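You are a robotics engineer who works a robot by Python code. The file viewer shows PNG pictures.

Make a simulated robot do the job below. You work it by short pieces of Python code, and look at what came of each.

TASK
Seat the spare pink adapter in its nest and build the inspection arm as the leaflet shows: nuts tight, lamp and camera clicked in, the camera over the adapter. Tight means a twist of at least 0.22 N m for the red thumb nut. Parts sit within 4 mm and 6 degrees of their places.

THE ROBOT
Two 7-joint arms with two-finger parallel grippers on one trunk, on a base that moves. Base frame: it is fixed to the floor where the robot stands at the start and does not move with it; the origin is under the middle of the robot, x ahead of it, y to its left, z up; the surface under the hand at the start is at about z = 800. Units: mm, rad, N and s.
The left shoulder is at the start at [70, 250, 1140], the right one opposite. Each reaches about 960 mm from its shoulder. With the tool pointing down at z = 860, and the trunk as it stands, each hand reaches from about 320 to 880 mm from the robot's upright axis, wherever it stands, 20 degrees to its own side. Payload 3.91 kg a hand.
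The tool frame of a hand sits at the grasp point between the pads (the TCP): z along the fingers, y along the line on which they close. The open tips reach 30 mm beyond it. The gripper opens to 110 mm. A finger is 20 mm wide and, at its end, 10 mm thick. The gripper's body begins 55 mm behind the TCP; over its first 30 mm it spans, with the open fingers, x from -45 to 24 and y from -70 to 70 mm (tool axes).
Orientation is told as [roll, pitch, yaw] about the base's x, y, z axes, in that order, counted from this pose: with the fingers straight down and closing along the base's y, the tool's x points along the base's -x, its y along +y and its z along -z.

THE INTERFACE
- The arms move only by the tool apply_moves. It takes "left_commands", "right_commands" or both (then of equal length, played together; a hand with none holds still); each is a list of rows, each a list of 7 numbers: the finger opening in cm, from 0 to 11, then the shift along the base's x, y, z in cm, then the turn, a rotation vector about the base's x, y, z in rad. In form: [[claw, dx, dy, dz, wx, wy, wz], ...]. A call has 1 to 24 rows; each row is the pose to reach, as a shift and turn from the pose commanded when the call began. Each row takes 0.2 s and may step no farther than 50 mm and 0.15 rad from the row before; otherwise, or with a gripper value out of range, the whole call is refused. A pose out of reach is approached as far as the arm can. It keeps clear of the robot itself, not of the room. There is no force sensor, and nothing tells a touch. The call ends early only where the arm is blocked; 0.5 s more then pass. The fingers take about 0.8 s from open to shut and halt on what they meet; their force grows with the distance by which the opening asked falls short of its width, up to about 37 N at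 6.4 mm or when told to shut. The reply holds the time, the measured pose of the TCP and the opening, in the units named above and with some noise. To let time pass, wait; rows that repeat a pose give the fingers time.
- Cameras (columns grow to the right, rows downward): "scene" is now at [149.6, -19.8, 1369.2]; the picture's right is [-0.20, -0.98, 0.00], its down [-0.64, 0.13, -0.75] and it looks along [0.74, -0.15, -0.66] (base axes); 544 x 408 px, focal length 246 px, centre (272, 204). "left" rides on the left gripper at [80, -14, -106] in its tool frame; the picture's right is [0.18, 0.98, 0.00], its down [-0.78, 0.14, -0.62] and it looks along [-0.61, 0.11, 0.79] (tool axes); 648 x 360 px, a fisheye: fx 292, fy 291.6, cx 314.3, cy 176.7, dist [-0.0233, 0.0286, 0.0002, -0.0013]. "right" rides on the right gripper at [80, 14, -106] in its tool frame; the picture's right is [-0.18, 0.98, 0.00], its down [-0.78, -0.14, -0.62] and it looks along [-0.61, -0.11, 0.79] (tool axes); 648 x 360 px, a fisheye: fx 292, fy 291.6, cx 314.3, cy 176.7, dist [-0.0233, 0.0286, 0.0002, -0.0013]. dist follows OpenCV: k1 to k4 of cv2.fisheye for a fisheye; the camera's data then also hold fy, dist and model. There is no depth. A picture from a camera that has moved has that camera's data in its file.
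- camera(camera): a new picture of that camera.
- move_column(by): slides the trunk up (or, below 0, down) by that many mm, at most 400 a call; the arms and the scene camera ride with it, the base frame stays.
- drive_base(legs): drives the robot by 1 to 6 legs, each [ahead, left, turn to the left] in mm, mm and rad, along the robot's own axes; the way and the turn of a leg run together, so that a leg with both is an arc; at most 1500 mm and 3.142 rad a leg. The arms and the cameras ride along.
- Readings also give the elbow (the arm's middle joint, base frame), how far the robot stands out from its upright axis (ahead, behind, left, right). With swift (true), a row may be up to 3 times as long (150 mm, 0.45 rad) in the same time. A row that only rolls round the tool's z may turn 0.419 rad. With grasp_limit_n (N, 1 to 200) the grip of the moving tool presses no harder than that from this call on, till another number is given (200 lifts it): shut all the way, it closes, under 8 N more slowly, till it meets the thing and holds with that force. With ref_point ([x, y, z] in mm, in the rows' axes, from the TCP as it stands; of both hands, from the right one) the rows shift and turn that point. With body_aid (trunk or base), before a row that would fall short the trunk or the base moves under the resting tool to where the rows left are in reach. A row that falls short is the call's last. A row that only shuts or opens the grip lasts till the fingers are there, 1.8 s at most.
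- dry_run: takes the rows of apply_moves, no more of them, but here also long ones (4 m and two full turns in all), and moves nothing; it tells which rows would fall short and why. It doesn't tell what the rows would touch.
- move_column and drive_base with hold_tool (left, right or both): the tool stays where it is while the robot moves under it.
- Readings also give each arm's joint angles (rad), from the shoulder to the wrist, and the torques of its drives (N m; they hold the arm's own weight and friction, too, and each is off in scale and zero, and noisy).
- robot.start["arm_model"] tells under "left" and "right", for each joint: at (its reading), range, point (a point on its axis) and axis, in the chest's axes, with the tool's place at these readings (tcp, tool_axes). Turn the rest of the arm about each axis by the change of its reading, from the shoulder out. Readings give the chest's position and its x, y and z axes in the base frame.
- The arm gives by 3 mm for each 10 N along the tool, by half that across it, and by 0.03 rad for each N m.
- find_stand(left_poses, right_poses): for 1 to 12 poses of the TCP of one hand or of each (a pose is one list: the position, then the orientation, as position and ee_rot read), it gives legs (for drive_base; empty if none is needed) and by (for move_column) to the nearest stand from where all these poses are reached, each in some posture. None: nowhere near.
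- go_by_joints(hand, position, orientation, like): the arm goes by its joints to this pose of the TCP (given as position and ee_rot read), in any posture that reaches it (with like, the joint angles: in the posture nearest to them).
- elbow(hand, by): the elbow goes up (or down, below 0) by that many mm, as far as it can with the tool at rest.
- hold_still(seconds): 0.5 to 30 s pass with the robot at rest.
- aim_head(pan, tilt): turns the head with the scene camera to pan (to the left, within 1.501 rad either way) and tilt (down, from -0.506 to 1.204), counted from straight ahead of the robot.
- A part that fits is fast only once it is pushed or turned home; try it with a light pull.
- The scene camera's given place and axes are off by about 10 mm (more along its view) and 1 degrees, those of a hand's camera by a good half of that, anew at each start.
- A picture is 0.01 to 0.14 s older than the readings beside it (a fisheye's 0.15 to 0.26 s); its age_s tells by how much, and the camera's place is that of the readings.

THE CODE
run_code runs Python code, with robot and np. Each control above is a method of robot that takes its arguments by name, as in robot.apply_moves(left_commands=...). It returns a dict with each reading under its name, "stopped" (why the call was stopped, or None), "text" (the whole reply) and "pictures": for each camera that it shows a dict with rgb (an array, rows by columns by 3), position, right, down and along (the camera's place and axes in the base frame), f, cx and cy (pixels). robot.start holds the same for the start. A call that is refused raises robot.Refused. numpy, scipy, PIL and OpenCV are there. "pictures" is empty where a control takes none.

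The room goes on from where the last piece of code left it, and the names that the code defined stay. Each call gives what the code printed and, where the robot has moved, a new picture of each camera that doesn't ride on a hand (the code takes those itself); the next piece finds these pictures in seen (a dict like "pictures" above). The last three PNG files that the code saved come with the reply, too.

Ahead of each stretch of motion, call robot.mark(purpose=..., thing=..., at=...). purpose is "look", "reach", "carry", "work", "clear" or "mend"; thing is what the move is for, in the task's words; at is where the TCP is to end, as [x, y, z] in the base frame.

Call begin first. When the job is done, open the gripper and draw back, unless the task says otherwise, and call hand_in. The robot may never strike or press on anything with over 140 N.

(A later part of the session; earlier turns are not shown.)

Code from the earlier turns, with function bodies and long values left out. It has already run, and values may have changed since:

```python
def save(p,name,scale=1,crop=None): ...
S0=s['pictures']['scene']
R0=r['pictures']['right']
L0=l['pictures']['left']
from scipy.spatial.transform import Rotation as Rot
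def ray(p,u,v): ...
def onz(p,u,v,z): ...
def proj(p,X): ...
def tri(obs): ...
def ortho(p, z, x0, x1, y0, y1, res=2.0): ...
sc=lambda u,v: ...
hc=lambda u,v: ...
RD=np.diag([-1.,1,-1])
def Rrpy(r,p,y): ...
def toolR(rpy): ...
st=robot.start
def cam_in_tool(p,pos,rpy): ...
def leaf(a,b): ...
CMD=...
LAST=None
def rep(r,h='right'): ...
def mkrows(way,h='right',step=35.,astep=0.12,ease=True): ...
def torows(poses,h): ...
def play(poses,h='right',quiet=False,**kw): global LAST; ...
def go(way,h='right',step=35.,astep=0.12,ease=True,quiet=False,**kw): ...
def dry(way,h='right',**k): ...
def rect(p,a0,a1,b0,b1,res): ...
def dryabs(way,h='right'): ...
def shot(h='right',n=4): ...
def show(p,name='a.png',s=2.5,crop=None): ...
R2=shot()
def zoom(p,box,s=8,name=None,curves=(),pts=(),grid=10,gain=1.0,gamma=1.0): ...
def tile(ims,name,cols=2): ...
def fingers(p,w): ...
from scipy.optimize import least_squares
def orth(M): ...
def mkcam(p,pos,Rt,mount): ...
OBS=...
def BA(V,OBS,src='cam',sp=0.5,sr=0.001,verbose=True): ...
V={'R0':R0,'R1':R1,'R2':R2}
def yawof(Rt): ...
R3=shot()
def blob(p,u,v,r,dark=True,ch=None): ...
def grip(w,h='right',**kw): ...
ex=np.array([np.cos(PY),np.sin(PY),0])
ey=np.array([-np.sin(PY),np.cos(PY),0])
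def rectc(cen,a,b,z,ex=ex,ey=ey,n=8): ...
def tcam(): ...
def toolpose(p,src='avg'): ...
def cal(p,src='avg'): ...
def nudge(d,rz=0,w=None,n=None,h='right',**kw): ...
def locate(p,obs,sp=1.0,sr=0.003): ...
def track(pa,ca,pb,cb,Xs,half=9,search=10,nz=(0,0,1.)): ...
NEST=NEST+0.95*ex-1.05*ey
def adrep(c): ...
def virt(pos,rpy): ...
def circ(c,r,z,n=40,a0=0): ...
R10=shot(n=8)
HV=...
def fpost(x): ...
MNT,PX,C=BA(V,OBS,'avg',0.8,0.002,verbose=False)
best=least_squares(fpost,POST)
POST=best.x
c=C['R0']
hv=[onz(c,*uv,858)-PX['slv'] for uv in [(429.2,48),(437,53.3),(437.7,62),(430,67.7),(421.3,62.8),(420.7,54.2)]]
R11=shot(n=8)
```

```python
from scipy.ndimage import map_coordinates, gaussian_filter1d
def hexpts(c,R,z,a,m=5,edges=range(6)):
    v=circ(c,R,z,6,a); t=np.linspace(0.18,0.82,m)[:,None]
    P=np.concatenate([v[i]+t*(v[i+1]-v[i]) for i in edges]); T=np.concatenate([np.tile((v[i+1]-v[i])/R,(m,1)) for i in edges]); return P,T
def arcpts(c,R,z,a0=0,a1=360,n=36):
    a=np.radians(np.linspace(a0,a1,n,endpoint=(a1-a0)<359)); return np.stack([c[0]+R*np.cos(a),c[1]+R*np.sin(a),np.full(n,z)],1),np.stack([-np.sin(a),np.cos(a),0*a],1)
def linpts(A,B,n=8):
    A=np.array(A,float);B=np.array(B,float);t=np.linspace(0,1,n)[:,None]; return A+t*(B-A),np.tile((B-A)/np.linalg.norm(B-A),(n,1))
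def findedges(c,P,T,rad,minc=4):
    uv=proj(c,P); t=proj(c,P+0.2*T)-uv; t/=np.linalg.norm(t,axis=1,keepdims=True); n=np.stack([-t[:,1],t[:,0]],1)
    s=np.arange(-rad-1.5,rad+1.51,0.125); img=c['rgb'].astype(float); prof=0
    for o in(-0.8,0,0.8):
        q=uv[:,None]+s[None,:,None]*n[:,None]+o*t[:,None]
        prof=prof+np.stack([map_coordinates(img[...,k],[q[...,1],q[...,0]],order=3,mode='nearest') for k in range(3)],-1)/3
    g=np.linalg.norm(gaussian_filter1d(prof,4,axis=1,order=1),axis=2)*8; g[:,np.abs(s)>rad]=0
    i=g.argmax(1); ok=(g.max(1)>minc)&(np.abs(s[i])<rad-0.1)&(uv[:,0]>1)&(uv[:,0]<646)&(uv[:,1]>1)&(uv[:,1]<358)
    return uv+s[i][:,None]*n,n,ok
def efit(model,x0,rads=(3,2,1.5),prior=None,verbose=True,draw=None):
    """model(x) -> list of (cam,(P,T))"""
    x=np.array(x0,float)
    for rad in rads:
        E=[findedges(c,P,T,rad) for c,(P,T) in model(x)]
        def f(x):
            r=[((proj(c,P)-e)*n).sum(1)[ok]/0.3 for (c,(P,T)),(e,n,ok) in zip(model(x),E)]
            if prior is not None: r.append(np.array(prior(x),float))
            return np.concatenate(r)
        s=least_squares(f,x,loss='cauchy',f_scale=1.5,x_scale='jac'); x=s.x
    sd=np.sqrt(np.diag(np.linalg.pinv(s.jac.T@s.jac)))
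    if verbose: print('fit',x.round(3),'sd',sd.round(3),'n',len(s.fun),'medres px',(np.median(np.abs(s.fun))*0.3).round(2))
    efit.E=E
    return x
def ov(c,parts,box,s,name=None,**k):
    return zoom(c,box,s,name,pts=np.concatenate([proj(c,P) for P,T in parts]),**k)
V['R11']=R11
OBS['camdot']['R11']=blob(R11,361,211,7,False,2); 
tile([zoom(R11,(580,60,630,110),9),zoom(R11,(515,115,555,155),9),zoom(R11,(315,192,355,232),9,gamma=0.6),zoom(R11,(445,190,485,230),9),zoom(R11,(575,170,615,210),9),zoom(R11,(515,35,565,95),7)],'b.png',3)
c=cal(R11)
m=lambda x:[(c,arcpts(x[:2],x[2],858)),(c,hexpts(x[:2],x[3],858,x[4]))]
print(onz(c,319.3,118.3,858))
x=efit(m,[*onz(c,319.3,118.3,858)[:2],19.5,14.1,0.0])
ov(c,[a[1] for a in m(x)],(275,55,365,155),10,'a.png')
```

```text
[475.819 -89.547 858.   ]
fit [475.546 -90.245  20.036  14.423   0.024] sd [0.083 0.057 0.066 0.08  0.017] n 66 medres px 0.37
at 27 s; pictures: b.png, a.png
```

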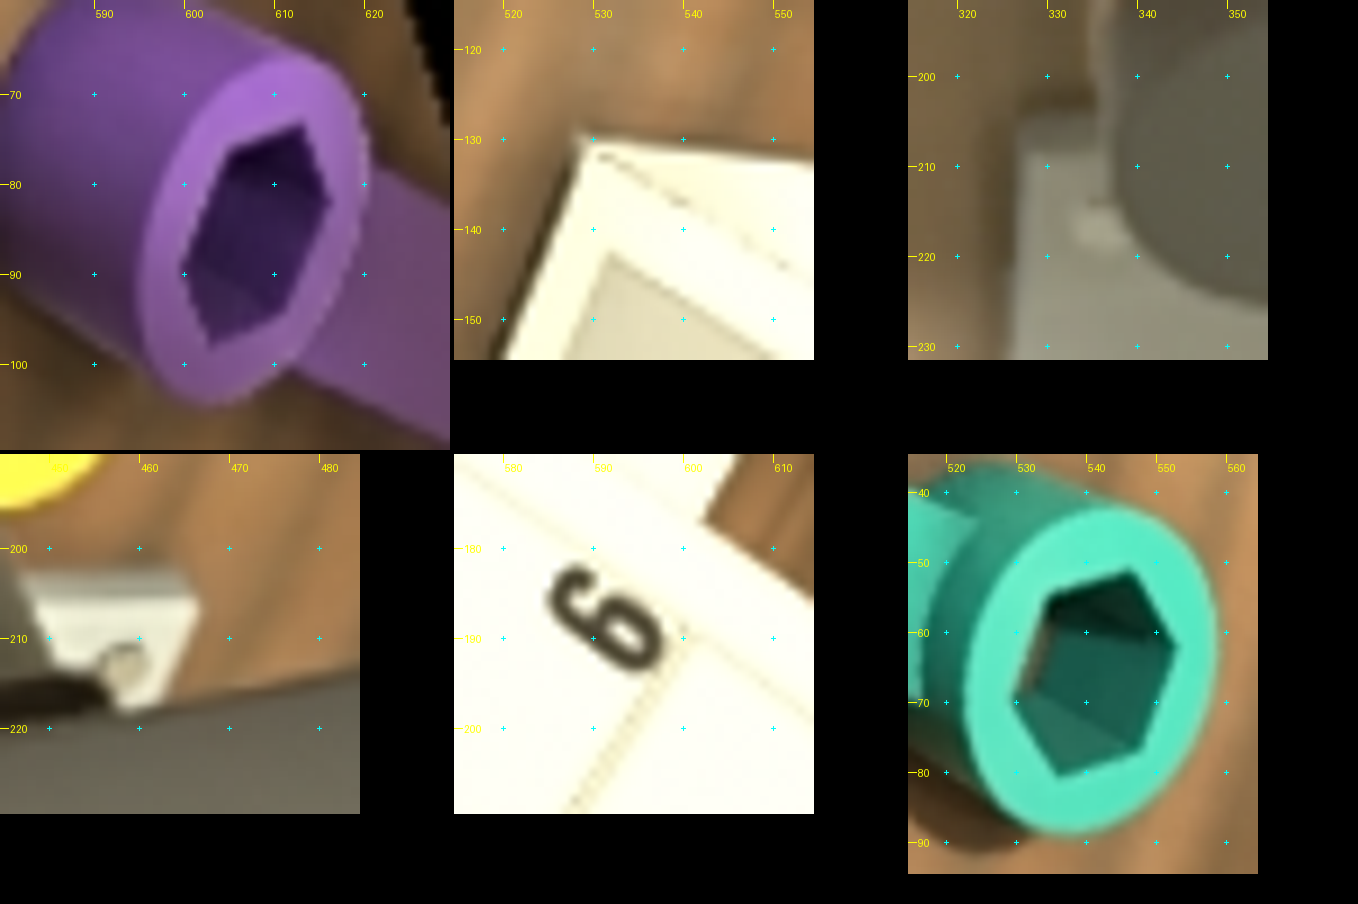

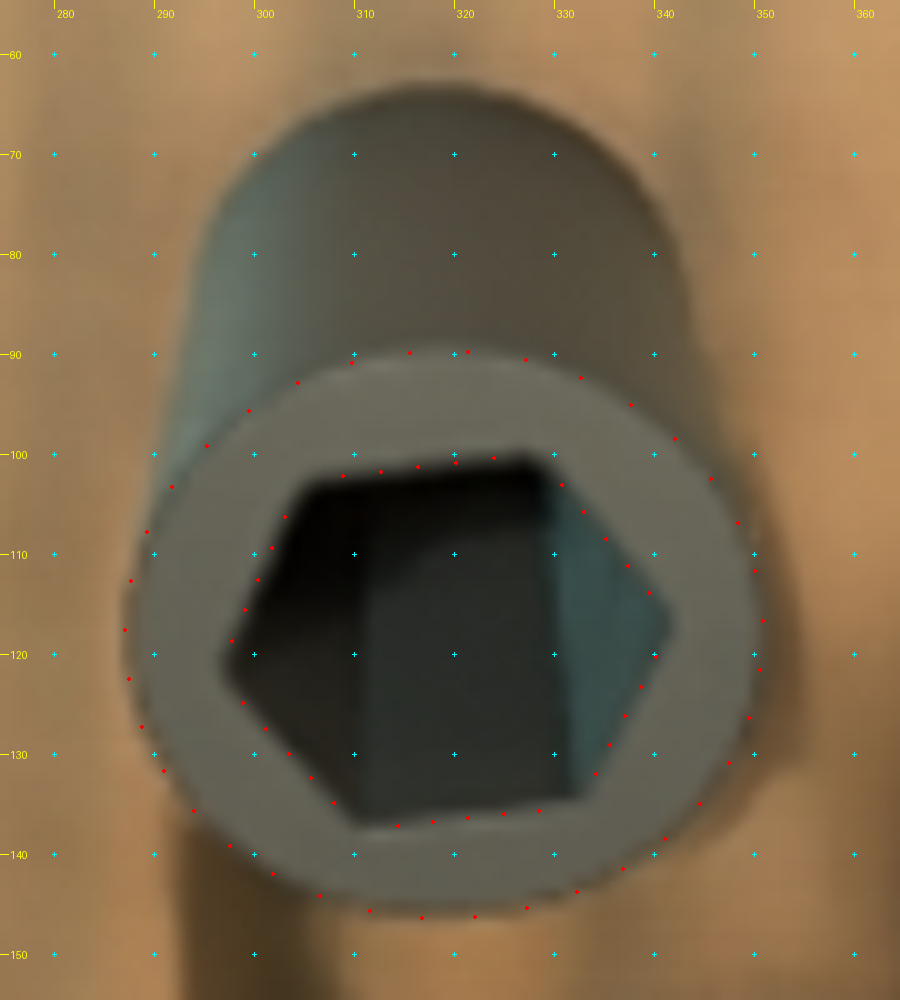

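```python
OBS['slv']['R11']=tuple(proj(c,[x[0],x[1],858])[0])
for k,uv in {'phex':(608.0,85.6),'lBL':(528.7,129.8),'nine':(591.3,188),'plNL':(326.6,208.6),'plFL':(466.7,205.6)}.items(): OBS[k]['R11']=uv
OBS['thex']={'R11':(541.05,65.8),'R2':(503.6,173.2)}
MNT,PX,C=BA(V,OBS,'avg',0.8,0.002,verbose=False); print(MNT,{k:PX[k] for k in('slv','thex','phex','camdot')},C['R11']['tp'],toolpose(R11)[0])
c=C['R11']
m=lambda x:[(c,arcpts(x[:2],x[2],x[5])),(c,hexpts(x[:2],x[3],x[5],x[4])),(c,arcpts(x[:2],x[2],x[6],30,150,14))]
x=efit(m,[*PX['slv'][:2],20,14.4,0.02,PX['slv'][2],800],prior=lambda x:[(x[5]-PX['slv'][2])/0.5]); SLV=x
d=np.array([x[0],x[1],863])-c['tp']; print(d)
go([(CMD['right'][0]+d*[1,1,0.5],None,56),(CMD['right'][0]+d,None,52)],step=20)
grip(0,grasp_limit_n=25)
R12=shot(n=8); zoom(R12,(240,60,400,230),7,'a.png',gamma=0.7)
```

```text
[-0.348 -2.168  1.818  0.008  0.006 -0.   ] {'slv': array([475.7  , -88.532, 858.857]), 'thex': array([665.037, -63.734, 823.286]), 'phex': array([763.998, -74.492, 827.285]), 'camdot': array([ 500.513, -170.312,  860.025])} [476.871 -87.952 918.314] [476.792 -88.948 918.803]
fit [475.628 -88.553  19.911  14.261   0.031 858.857 797.905] sd [0.071 0.254 0.087 0.088 0.017 0.5   0.814] n 81 medres px 0.23
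[ -1.242  -0.601 -55.314]
t 27.7 pos [474.2, -90.9, 861.7] rot [-0.004, -0.001, -1.501] w 51.9 stop None
  q [1.379, 0.588, -1.576, 2.039, -1.766, 1.543, -0.188] tq [16.87, 0.52, 10.56, 2.87, 0.08, 0.01, -0.02]
t 28.7 pos [473.9, -91.0, 862.1] rot [-0.004, -0.001, -1.501] w 38.9 stop None
  q [1.379, 0.588, -1.576, 2.039, -1.765, 1.545, -0.188] tq [16.48, 0.09, 9.44, 2.29, 0.13, 0.0, -0.06]
at 29 s; pictures: scene, a.png
```

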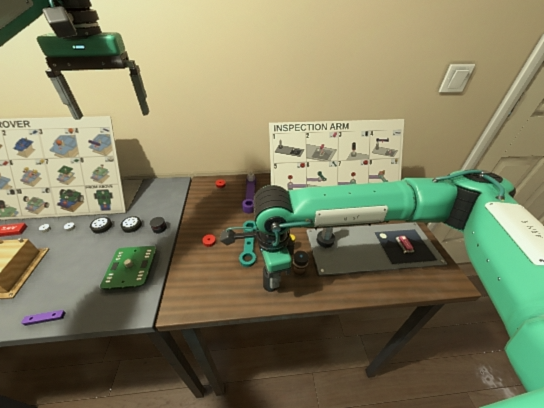

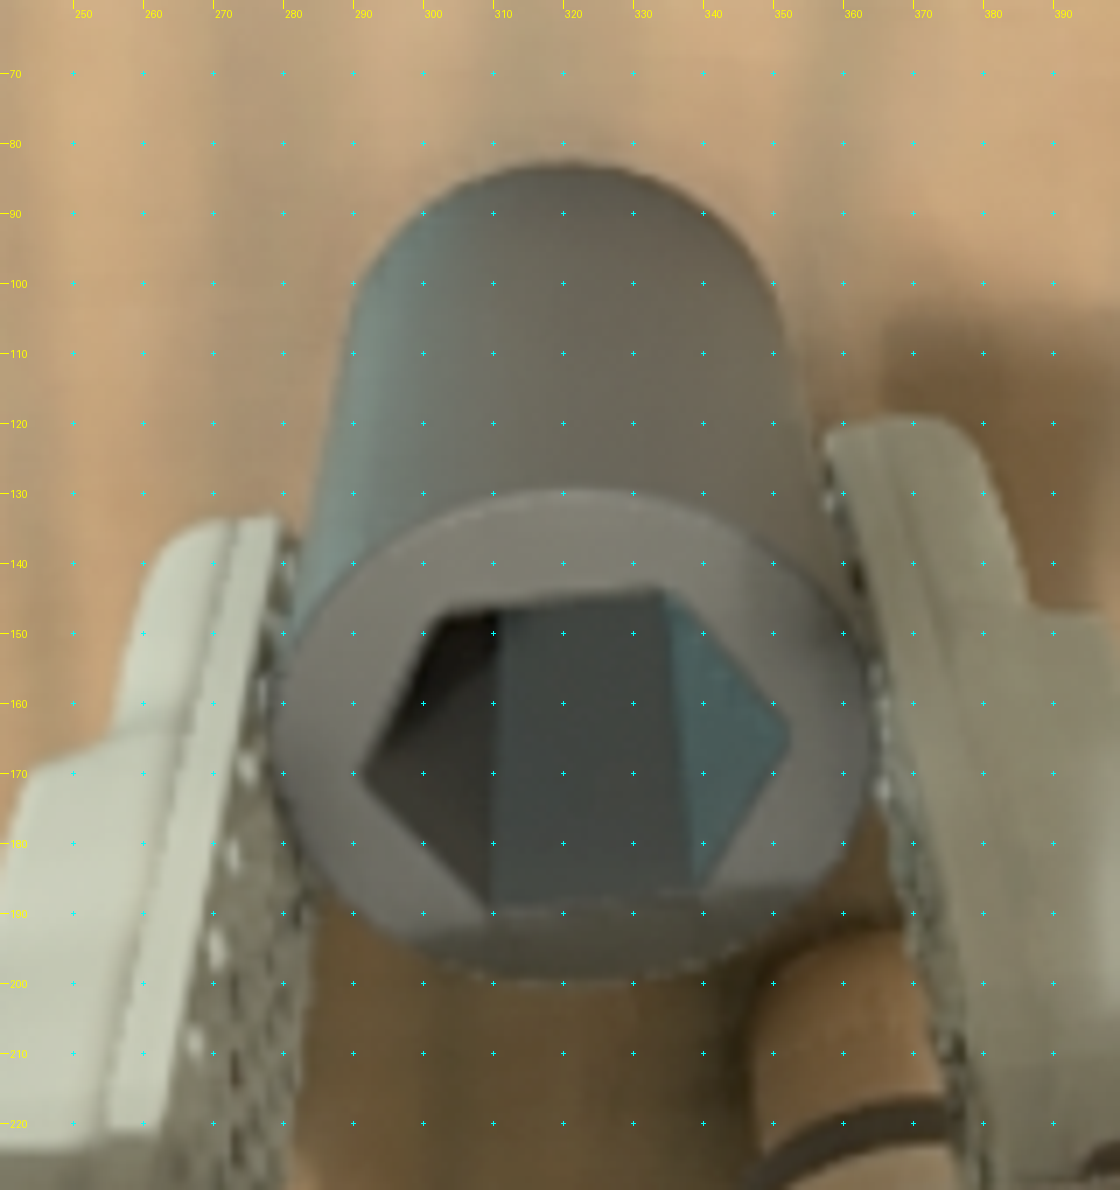

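```python
def hcam(p): return mkcam(p,np.zeros(3),RD,MNT)   # upright hand frame: origin TCP, x away from the camera, z up
h=hcam(R12); print(onz(h,321.8,166.5,-3))
m=lambda x:[(h,arcpts(x[:2],x[2],x[5],100,260,20)),(h,hexpts(x[:2],x[3],x[5],x[4])),(h,arcpts(x[6:8],x[2],x[5]-60,110,250,16))]
p0=onz(h,321.8,166.5,-3)
x=efit(m,[*p0[:2],20,14.3,1.53,-3,*p0[:2]],prior=lambda x:[(x[2]-20)/0.1,(x[3]-14.35)/0.1]); SLH=x
ov(h,[a[1] for a in m(x)],(260,70,380,210),7,'b.png',gamma=0.7)
YS=POST[2]-SLH[4]; print(YS)
robot.mark(purpose='carry',thing='black sleeve',at=[577,-272,888])
p,Q,w=CMD['right']
go([(p+[0,0,70],None,None),([500,-130,995],[0,0,-1.47],None),([570,-250,1010],[0,0,YS],None),([580,-292,1006],[0,0,YS],None)],step=35)
R13=shot(n=8); show(R13,'a.png',3)
```

```text
[-3.479  0.423 -3.   ]
fit [-2.166  0.304 19.959 14.49   1.52  -3.759 -2.254 -0.074] sd [0.497 0.086 0.108 0.106 0.013 0.722 0.351 0.095] n 62 medres px 0.15
-1.3671362230662625
t 31.5 pos [580.3, -291.9, 1008.6] rot [-0.005, -0.001, -1.364] w 38.9 stop None
  q [1.55, 0.927, -1.379, 1.799, -1.545, 1.745, -0.904] tq [16.97, 0.19, 11.07, 0.31, 0.0, 0.17, -0.02]
at 31 s; pictures: scene, b.png, a.png
```

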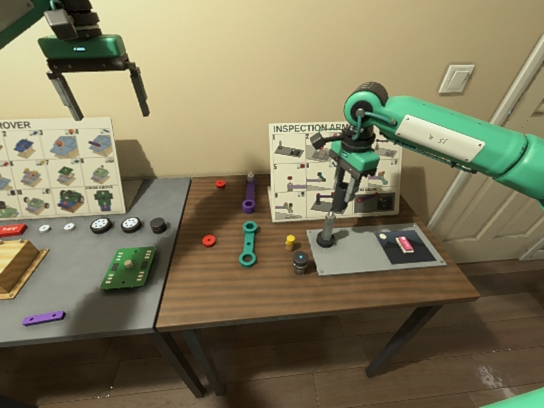

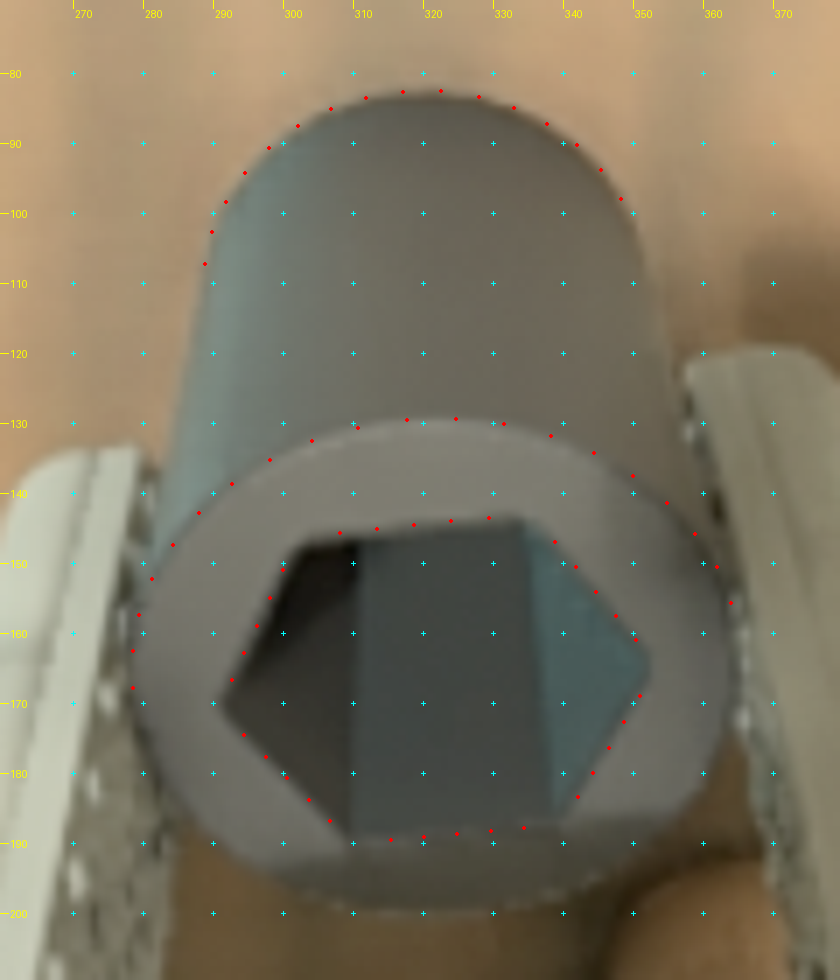

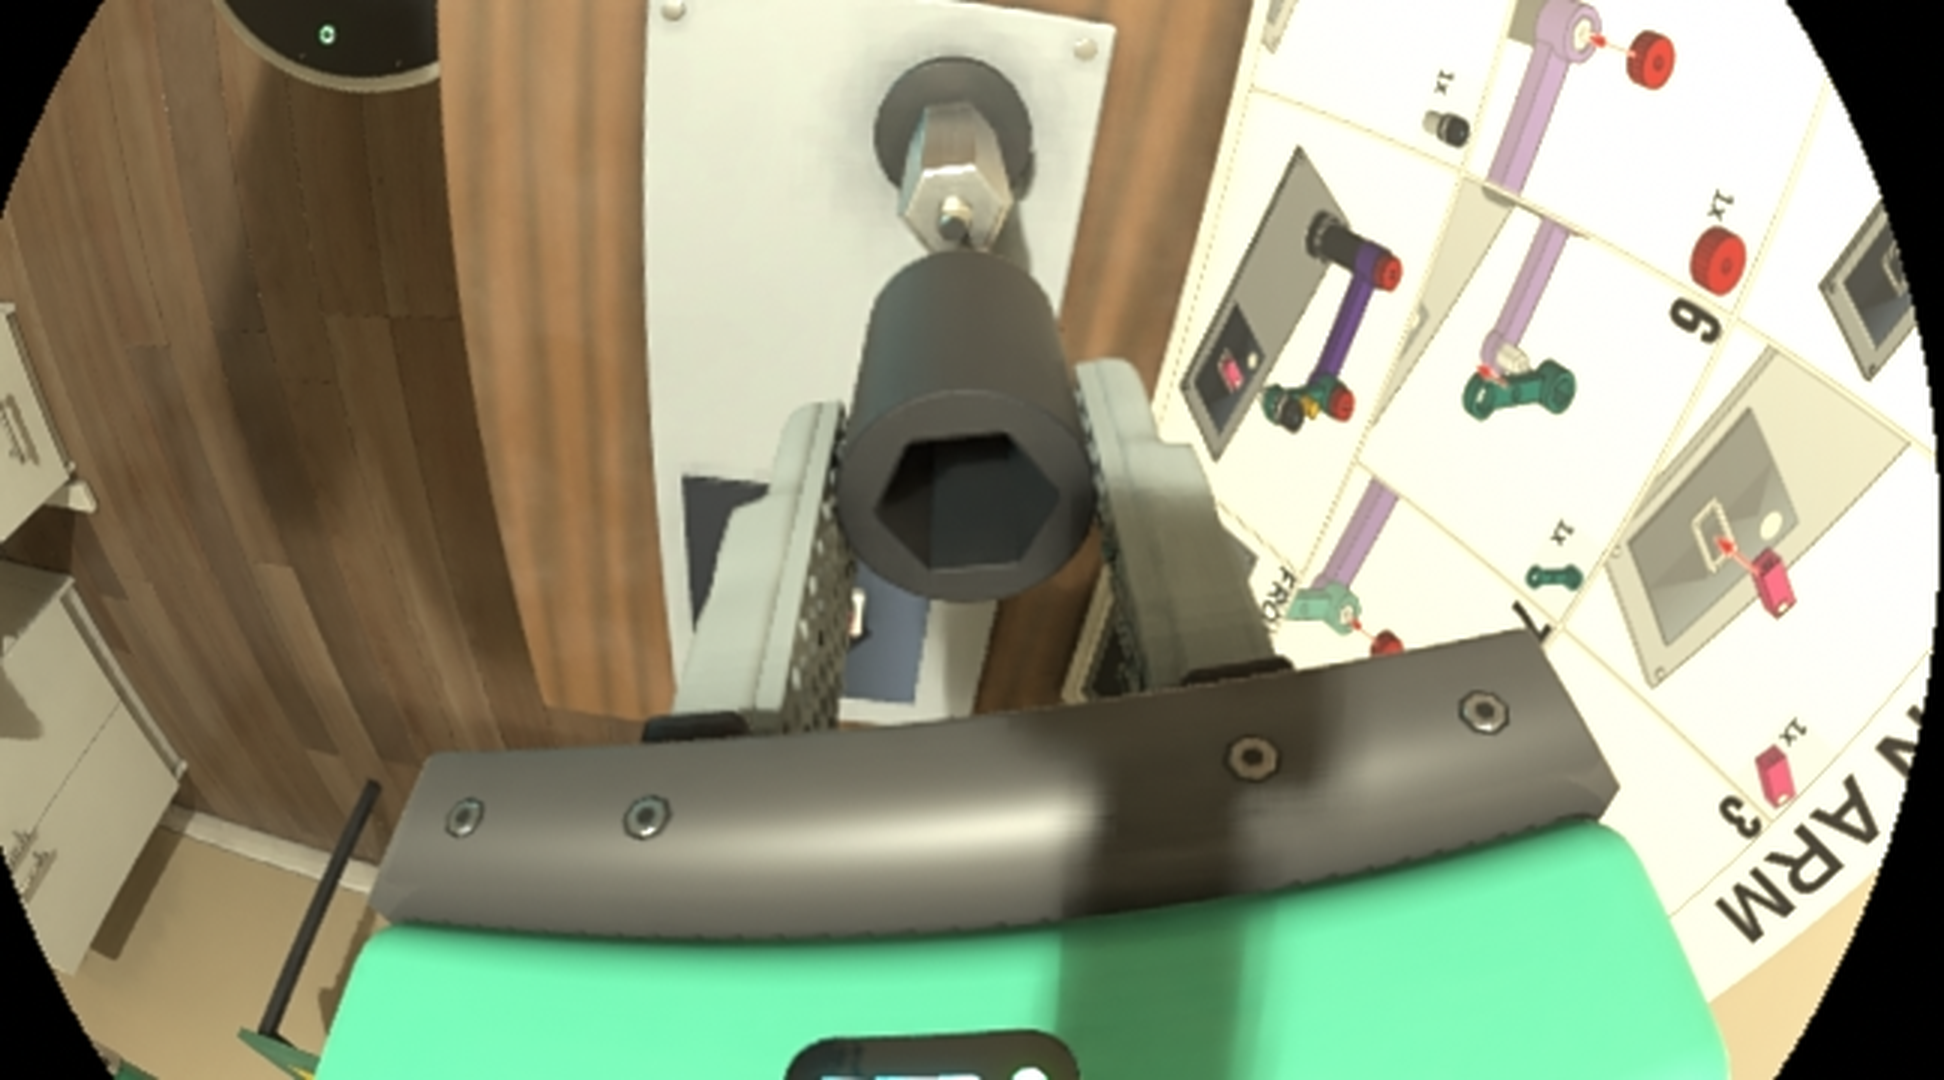

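```python
V['R13']=R13
c=cal(R13)
tile([zoom(R13,(352,0,382,30),14),zoom(R13,(215,145,245,175),14),zoom(R13,(290,218,320,248),14)],'b.png',3)
zoom(R13,(282,10,352,95),14,'a.png',curves=[proj(c,circ(POST[:2],POST[3],POST[4],6,POST[2])),proj(c,circ(POST[:2],POST[5],POST[6],6,POST[2])),proj(c,circ(POST[:2],4,POST[7]))])
```

```text
at 31 s; pictures: b.png, a.png
```

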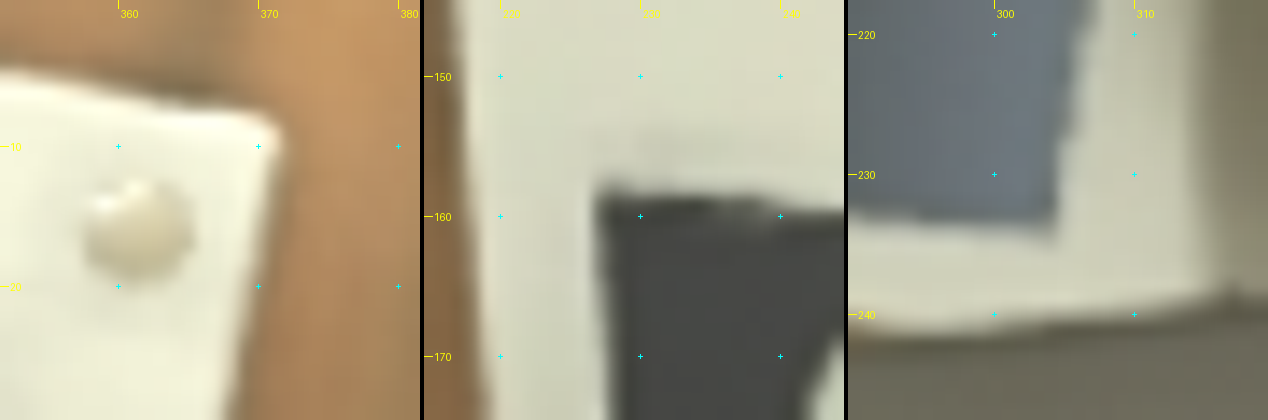

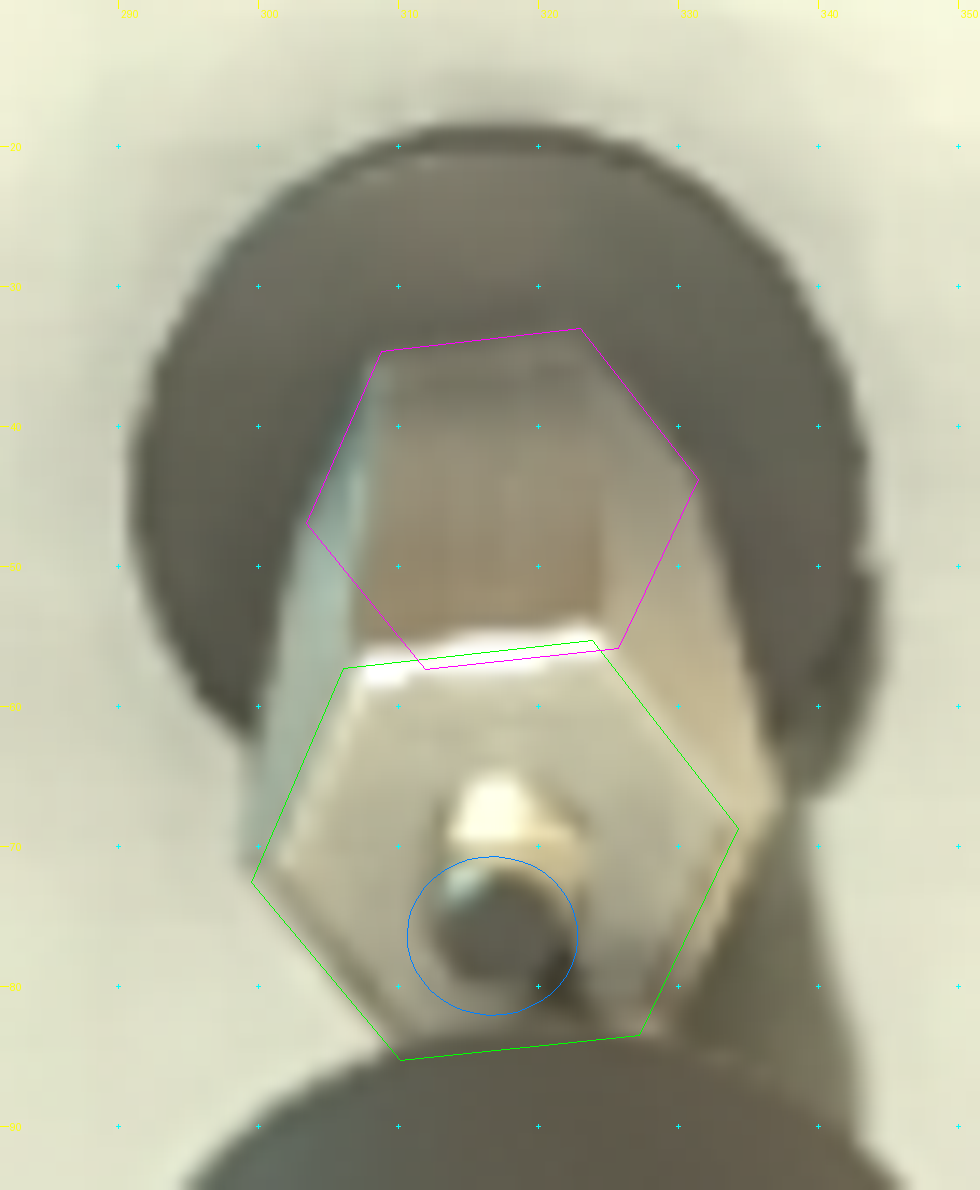

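```python
for k,uv in {'plFL':(371.6,8.3),'mNL':(226.6,159.2),'mFR':(304.6,234.4)}.items(): OBS[k]['R13']=uv
OBS['stud']={'R13':(317.2,75.8),'R10':(456.3,85)}
MNT,PX,C=BA(V,OBS,'avg',0.8,0.002,verbose=False); print(MNT,PX['stud'],C['R13']['tp'],toolpose(R13)[0],CMD['right'][0])
def mdisc(x,cams):
    out=[]
    for c in cams:
        az=np.degrees(np.arctan2(c['position'][1]-x[1],c['position'][0]-x[0]))
        out.append((c,arcpts(x[:2],x[2],x[3],az-70,az+70,14)))
        out.append((c,arcpts(x[:2],x[2],x[4],az+85,az+115,4))); out.append((c,arcpts(x[:2],x[2],x[4],az-115,az-85,4)))
    return out
DISC=efit(lambda x:mdisc(x,[C[n] for n in('R0','R5','R6','R10','R13')]),[576.8,-271.8,26,806.5,824.7])
best=least_squares(fpost,POST); POST=best.x; print(POST)
h=hcam(R13)
msl=lambda h:(lambda x:[(h,arcpts(x[:2],x[2],x[5],-70,70,14)),(h,hexpts(x[:2],x[3],x[5],x[4])),(h,arcpts(x[6:8],x[2],x[5]-60,110,250,16))])
SLH=efit(msl(h),SLH,prior=lambda x:[(x[2]-20)/0.1,(x[3]-14.4)/0.1,(x[5]+3.7)/0.5])
def inw(c,XH): return c['tp']+c['tR']@RD@np.array(XH,float)
c=C['R13']; print('bottom',inw(c,[*SLH[6:8],SLH[5]-60]),'top',inw(c,[*SLH[:2],SLH[5]]),yawof(c['tR']))
```

```text
[-0.343 -2.144  1.813  0.008  0.007  0.   ] [ 576.821 -270.984  927.646] [ 580.05  -292.222 1007.328] [ 580.455 -292.103 1007.86 ] [ 580. -292. 1006.]
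fit [ 576.585 -272.038   25.897  807.328  824.995] sd [0.05  0.08  0.065 0.151 0.22 ] n 106 medres px 0.13
[ 576.949 -271.828    0.158   12.27   912.937   13.754  824.756  926.57 ]
fit [-2.17   0.161 20.051 14.348  1.509 -3.635 -2.109  0.046] sd [0.29  0.063 0.079 0.062 0.012 0.384 0.217 0.091] n 62 medres px 0.13
bottom [ 579.431 -290.165  943.695] top [ 579.76  -290.065 1003.694] [-0.004  0.    -1.37 ]
at 31 s; pictures: none, as the robot has not moved
```

```python
PAX=np.array([576.7,-271.8,0]); PANG=0.154
p,Q,w=CMD['right']; Q2=Rrpy(0.003,0,0.012)@Q
go([(p+[-2.3,15.5,-8],Q2,None),(p+[-2.5,18.2,-16],Q2,None),(p+[-2.5,18.2,-26],Q2,None)],step=10,ease=False)
R14=shot(n=8)
def locdisc(p,extra=(),top=True):
    pos,Rt=toolpose(p)
    mk=lambda x:mkcam(p,pos+x[:3],Rot.from_rotvec(x[3:]/1000).as_matrix()@Rt,MNT)
    def m(x):
        c=mk(x); return mdisc(DISC,[c])[:(3 if top else 1)]+[(c,e) for e in extra]
    x=efit(m,np.zeros(6),rads=(4,2,1.5),prior=lambda x:[*(x[:3]/0.9),*(x[3:]/2.0)])
    return mk(x),m(x)
def seg(a,b,t0,t1,n=8):
    A,B=PX[a],PX[b]; return linpts(A+t0*(B-A),A+t1*(B-A),n)
EXT=[seg('plFL','plNL',0.03,0.95),seg('plNL','plNR',0.03,0.4),seg('plFL','plFR',0.02,0.2,5)]
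c,mm=locdisc(R14,EXT)
print('bottom',inw(c,[*SLH[6:8],SLH[5]-60])-PAX,'top',inw(c,[*SLH[:2],SLH[5]])-PAX,yawof(c['tR']))
ov(c,[a[1] for a in mm],(190,0,420,210),6,'a.png')
```

```text
t 32.9 pos [574.9, -276.6, 978.9] rot [-0.004, 0.001, -1.358] w 38.9 stop None
  q [1.504, 0.911, -1.395, 1.827, -1.578, 1.7, -0.873] tq [17.07, 0.85, 11.52, 1.1, 0.14, 0.11, -0.04]
fit [0.365 0.426 0.886 0.475 1.224 2.681] sd [0.364 0.338 0.376 1.94  2.021 1.913] n 48 medres px 0.13
bottom [ -1.742  -1.984 915.699] top [ -1.383  -1.97  975.699] [-0.004  0.002 -1.354]
at 33 s; pictures: scene, a.png
```

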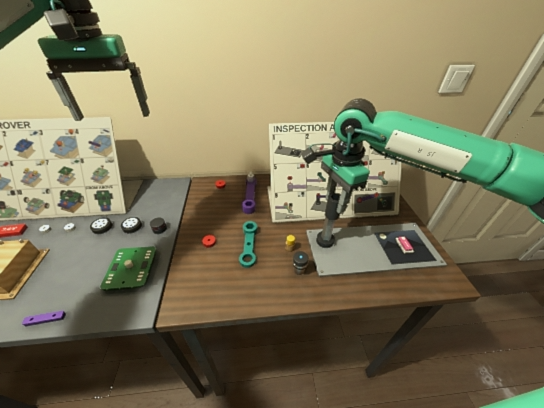

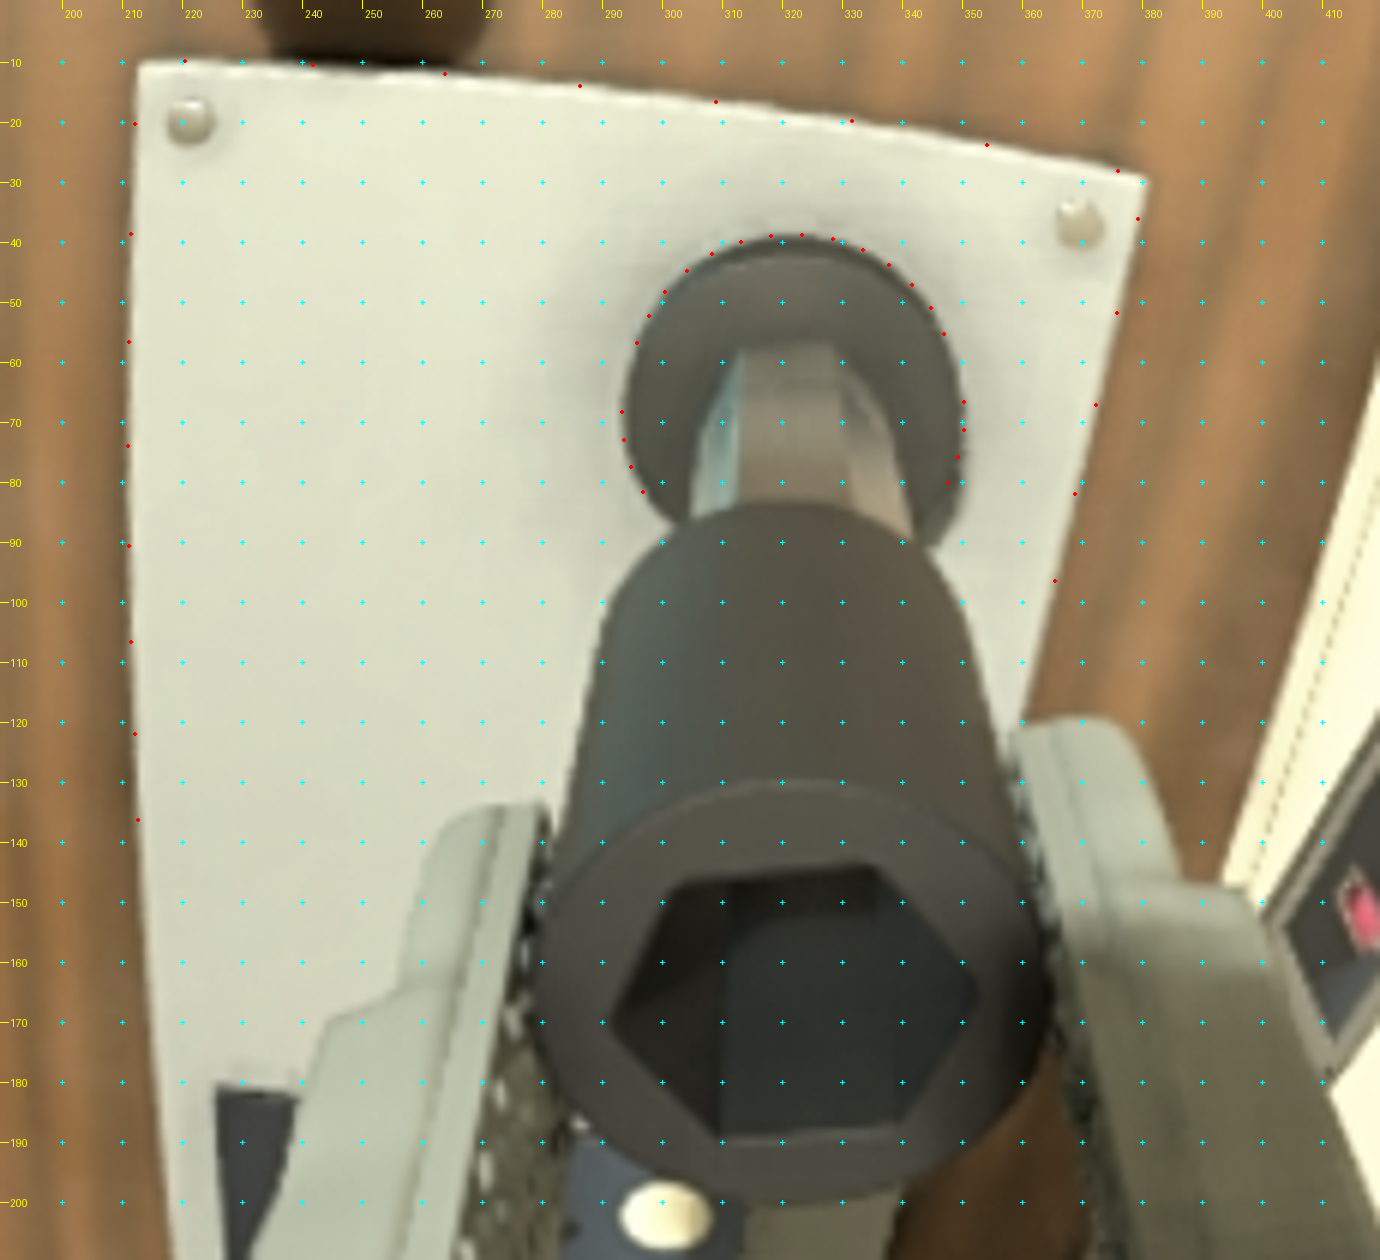

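```python
p,Q,w=CMD['right']
play([(p+[1.6,1.9,0],Q,w),(p+[1.6,1.9,-2],Q,w),(p+[1.6,1.9,-6],Q,w),(p+[1.6,1.9,-10],Q,w),(p+[1.6,1.9,-14],Q,w)])
R15=shot(n=4); c,mm=locdisc(R15,EXT)
print('bottom',inw(c,[*SLH[6:8],SLH[5]-60])-PAX,'top',inw(c,[*SLH[:2],SLH[5]])-PAX,yawof(c['tR']))
x=efit(msl(hcam(R15)),SLH,prior=lambda x:[(x[2]-20)/0.1,(x[3]-14.4)/0.1,(x[5]+3.7)/0.5])
ov(c,[a[1] for a in mm],(240,20,400,210),6,'a.png')
```

```text
t 34.1 pos [577.4, -273.9, 965.7] rot [-0.006, -0.005, -1.36] w 38.9 stop None
  q [1.518, 0.901, -1.438, 1.82, -1.585, 1.676, -0.866] tq [16.4, -1.2, 11.62, 2.29, 0.74, -0.76, -0.07]
fit [ 0.287 -0.122  1.595  0.48   0.185  1.812] sd [0.29  0.315 0.355 1.925 1.717 1.784] n 48 medres px 0.12
bottom [  0.351   0.035 903.392] top [  0.696   0.53  963.389] [-0.005 -0.006 -1.357]
fit [-2.577  0.269 20.01  14.489  1.508 -3.317 -2.157  0.018] sd [0.356 0.068 0.082 0.078 0.012 0.474 0.24  0.119] n 60 medres px 0.22
at 34 s; pictures: scene, a.png
```

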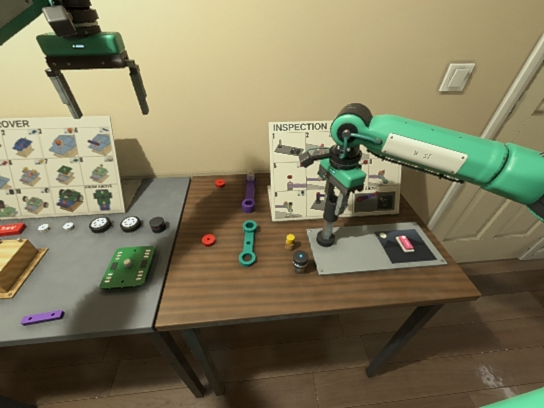

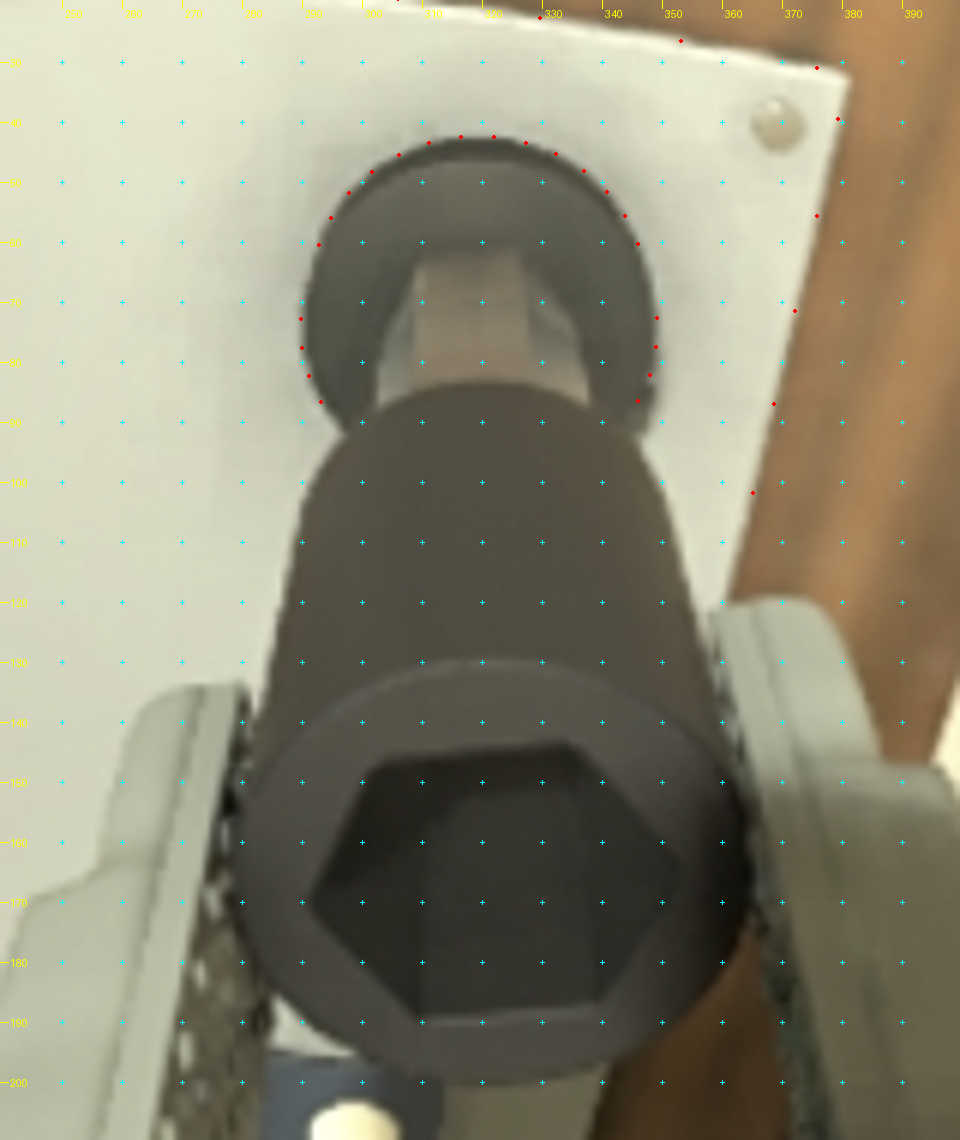

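```python
AM=st['arm_model']
def fk(q,h='right'):
    m=AM[h]; R=np.eye(3); t=np.zeros(3); P=[];A=[]
    for i in range(7):
        p=R@np.array(m['point'][i])+t; a=R@np.array(m['axis'][i]); a/=np.linalg.norm(a); P.append(p);A.append(a)
        Ri=Rot.from_rotvec(a*(q[i]-m['at'][i])).as_matrix(); R=Ri@R; t=Ri@(t-p)+p
    return R@np.array(m['tcp'])+t,np.array(P),np.array(A)
def force(r,tq0,dz=0,h='right'):
    tcp,P,A=fk(r[h+'_joint angles'],h); X=tcp+[0,0,dz]
    J=np.cross(A,X-P)/1000; d=-(np.array(r[h+'_joint torques'])-tq0); W=1/np.array([0.6,0.6,0.5,0.5,0.08,0.08])
    F=np.linalg.lstsq(J[:6]*W[:,None],d[:6]*W,rcond=None)[0]
    return F.round(1),round(float(d[6]*A[6][2]),2)
print(fk(LAST['right_joint angles'])[0]+LAST['chest position'],LAST['right_position'],CMD['right'][0])
print(force(LAST,[17.0,0.5,11.3,1.1,0.08,0.1,-0.02],-55))
```

```text
[ 574.19  -273.515  971.001] [577.4, -273.9, 965.7] [ 579.1 -271.9  966. ]
(array([ 0. , -4.4,  0.9]), -0.05)
at 34 s; pictures: none, as the robot has not moved
```

```python
p,Q,w=CMD['right']
play([(p+[0,-1.0,-d],Q,w) for d in (5,14,26,38,50,61,69,74,77,78.5)])
print(force(LAST,[16.8,0.5,11.0,2.0,0.08,0.08,-0.02],-30))
R16=shot(n=4); c,mm=locdisc(R16,EXT[:1]+[seg('plNL','plNR',0.03,0.3),seg('plFL','plFR',0.02,0.15,5)],top=False)
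print('bottom',inw(c,[*SLH[6:8],SLH[5]-60])-PAX,'top',inw(c,[*SLH[:2],SLH[5]])-PAX,yawof(c['tR']))
ov(c,[a[1] for a in mm],(240,40,400,230),6,'a.png',gamma=0.7)
```

```text
t 36.4 pos [576.5, -274.8, 889.9] rot [-0.004, 0.002, -1.358] w 38.9 stop None
  q [1.4, 0.904, -1.48, 1.812, -1.684, 1.552, -0.88] tq [14.5, -0.55, 10.33, 3.24, 0.78, -0.79, -0.12]
(array([ 0.1, -4.8,  3.9]), -0.1)
fit [ 0.444  0.344 -0.446  0.368  1.79   0.753] sd [0.254 0.173 0.236 1.942 2.459 1.487] n 41 medres px 0.13
bottom [ -0.193   0.103 825.348] top [  0.215   0.076 885.347] [-0.005  0.003 -1.357]
at 36 s; pictures: scene, a.png
```

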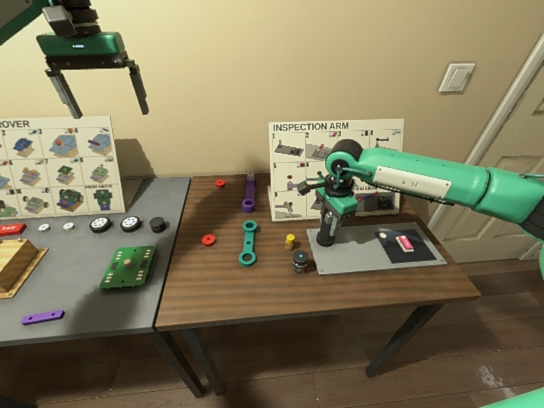

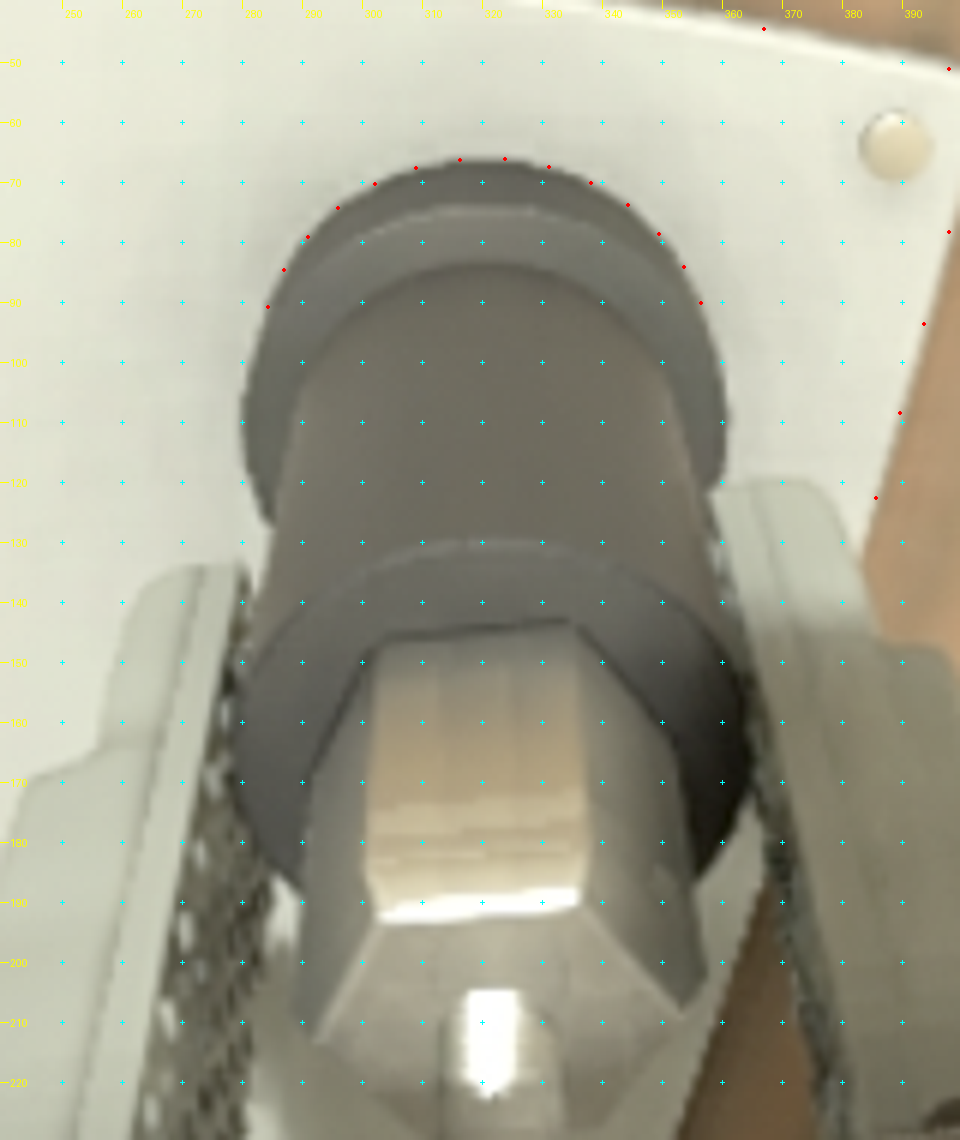

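```python
pl=np.array([PX[k] for k in('lBL','nine','lnut','lpT','lpB')]); pc=pl.mean(0); nl=np.linalg.svd(pl-pc)[2][2]; nl*=np.sign(nl[2]); print(nl,(pl-pc)@nl)
def onpl(c,u,v):
    d=ray(c,u,v);o=c['position']; return o+d*((pc-o)@nl)/(d@nl)
r1=lambda u,v:(647-((u+.5)/3-.5),359-((v+.5)/3-.5))
for uv in [(611,1075),(585,900),(570,690),(1533,345),(700,400),(1100,355)]:
    X=onpl(C['R1'],*r1(*uv)); print(uv,X,'lat',((X-PX['phex'])@ey).round(1))
print('BL lat',(PX['lBL']-PX['phex'])@ey)
h=hcam(R0)
for uv in [(145,251),(508,210)]: print('rail',onz(h,*uv,55))
def onx(c,u,v,x):
    d=ray(c,u,v);o=c['position']; return o+d*(x-o[0])/d[0]
for uv in [(124,300),(539,262),(120,315),(540,277),(105,358),(575,358)]: print(uv,onx(h,*uv,-24),onx(h,*uv,-20))
# purple link
tile([zoom(R2,(590,125,648,185),12),zoom(L0,(135,40,190,145),7)],'a.png')
tile([zoom(S0,(235,165,265,220),14),zoom(R3,(560,170,648,240),9)],'b.png')
```

```text
[-0.876  0.098  0.473] [-0.557  0.531 -0.859 -0.171  1.057]
(611, 1075) [ 714.401 -141.547  849.39 ] lat -72.1
(585, 900) [ 745.917 -145.722  908.677] lat -72.8
(570, 690) [ 781.969 -150.985  976.595] lat -74.1
(1533, 345) [ 782.786 -567.222 1064.268] lat -487.9
(700, 400) [ 825.729 -211.999 1070.343] lat -130.1
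(1100, 355) [ 808.063 -365.205 1069.309] lat -284.3
BL lat -72.18204002577848
rail [-21.639 -55.249  55.   ]
rail [-21.385  56.052  55.   ]
(124, 300) [-24.    -52.369  75.189] [-20.    -56.985  73.105]
(539, 262) [-24.     54.454  75.084] [-20.     57.515  72.992]
(120, 315) [-24.    -51.582  80.055] [-20.    -56.141  78.32 ]
(540, 277) [-24.     52.688  78.932] [-20.     55.623  77.117]
(105, 358) [-24.    -51.287  93.098] [-20.    -55.825  92.301]
(575, 358) [-24.     52.454  99.101] [-20.     55.372  98.735]
at 36 s; pictures: a.png, b.png
```

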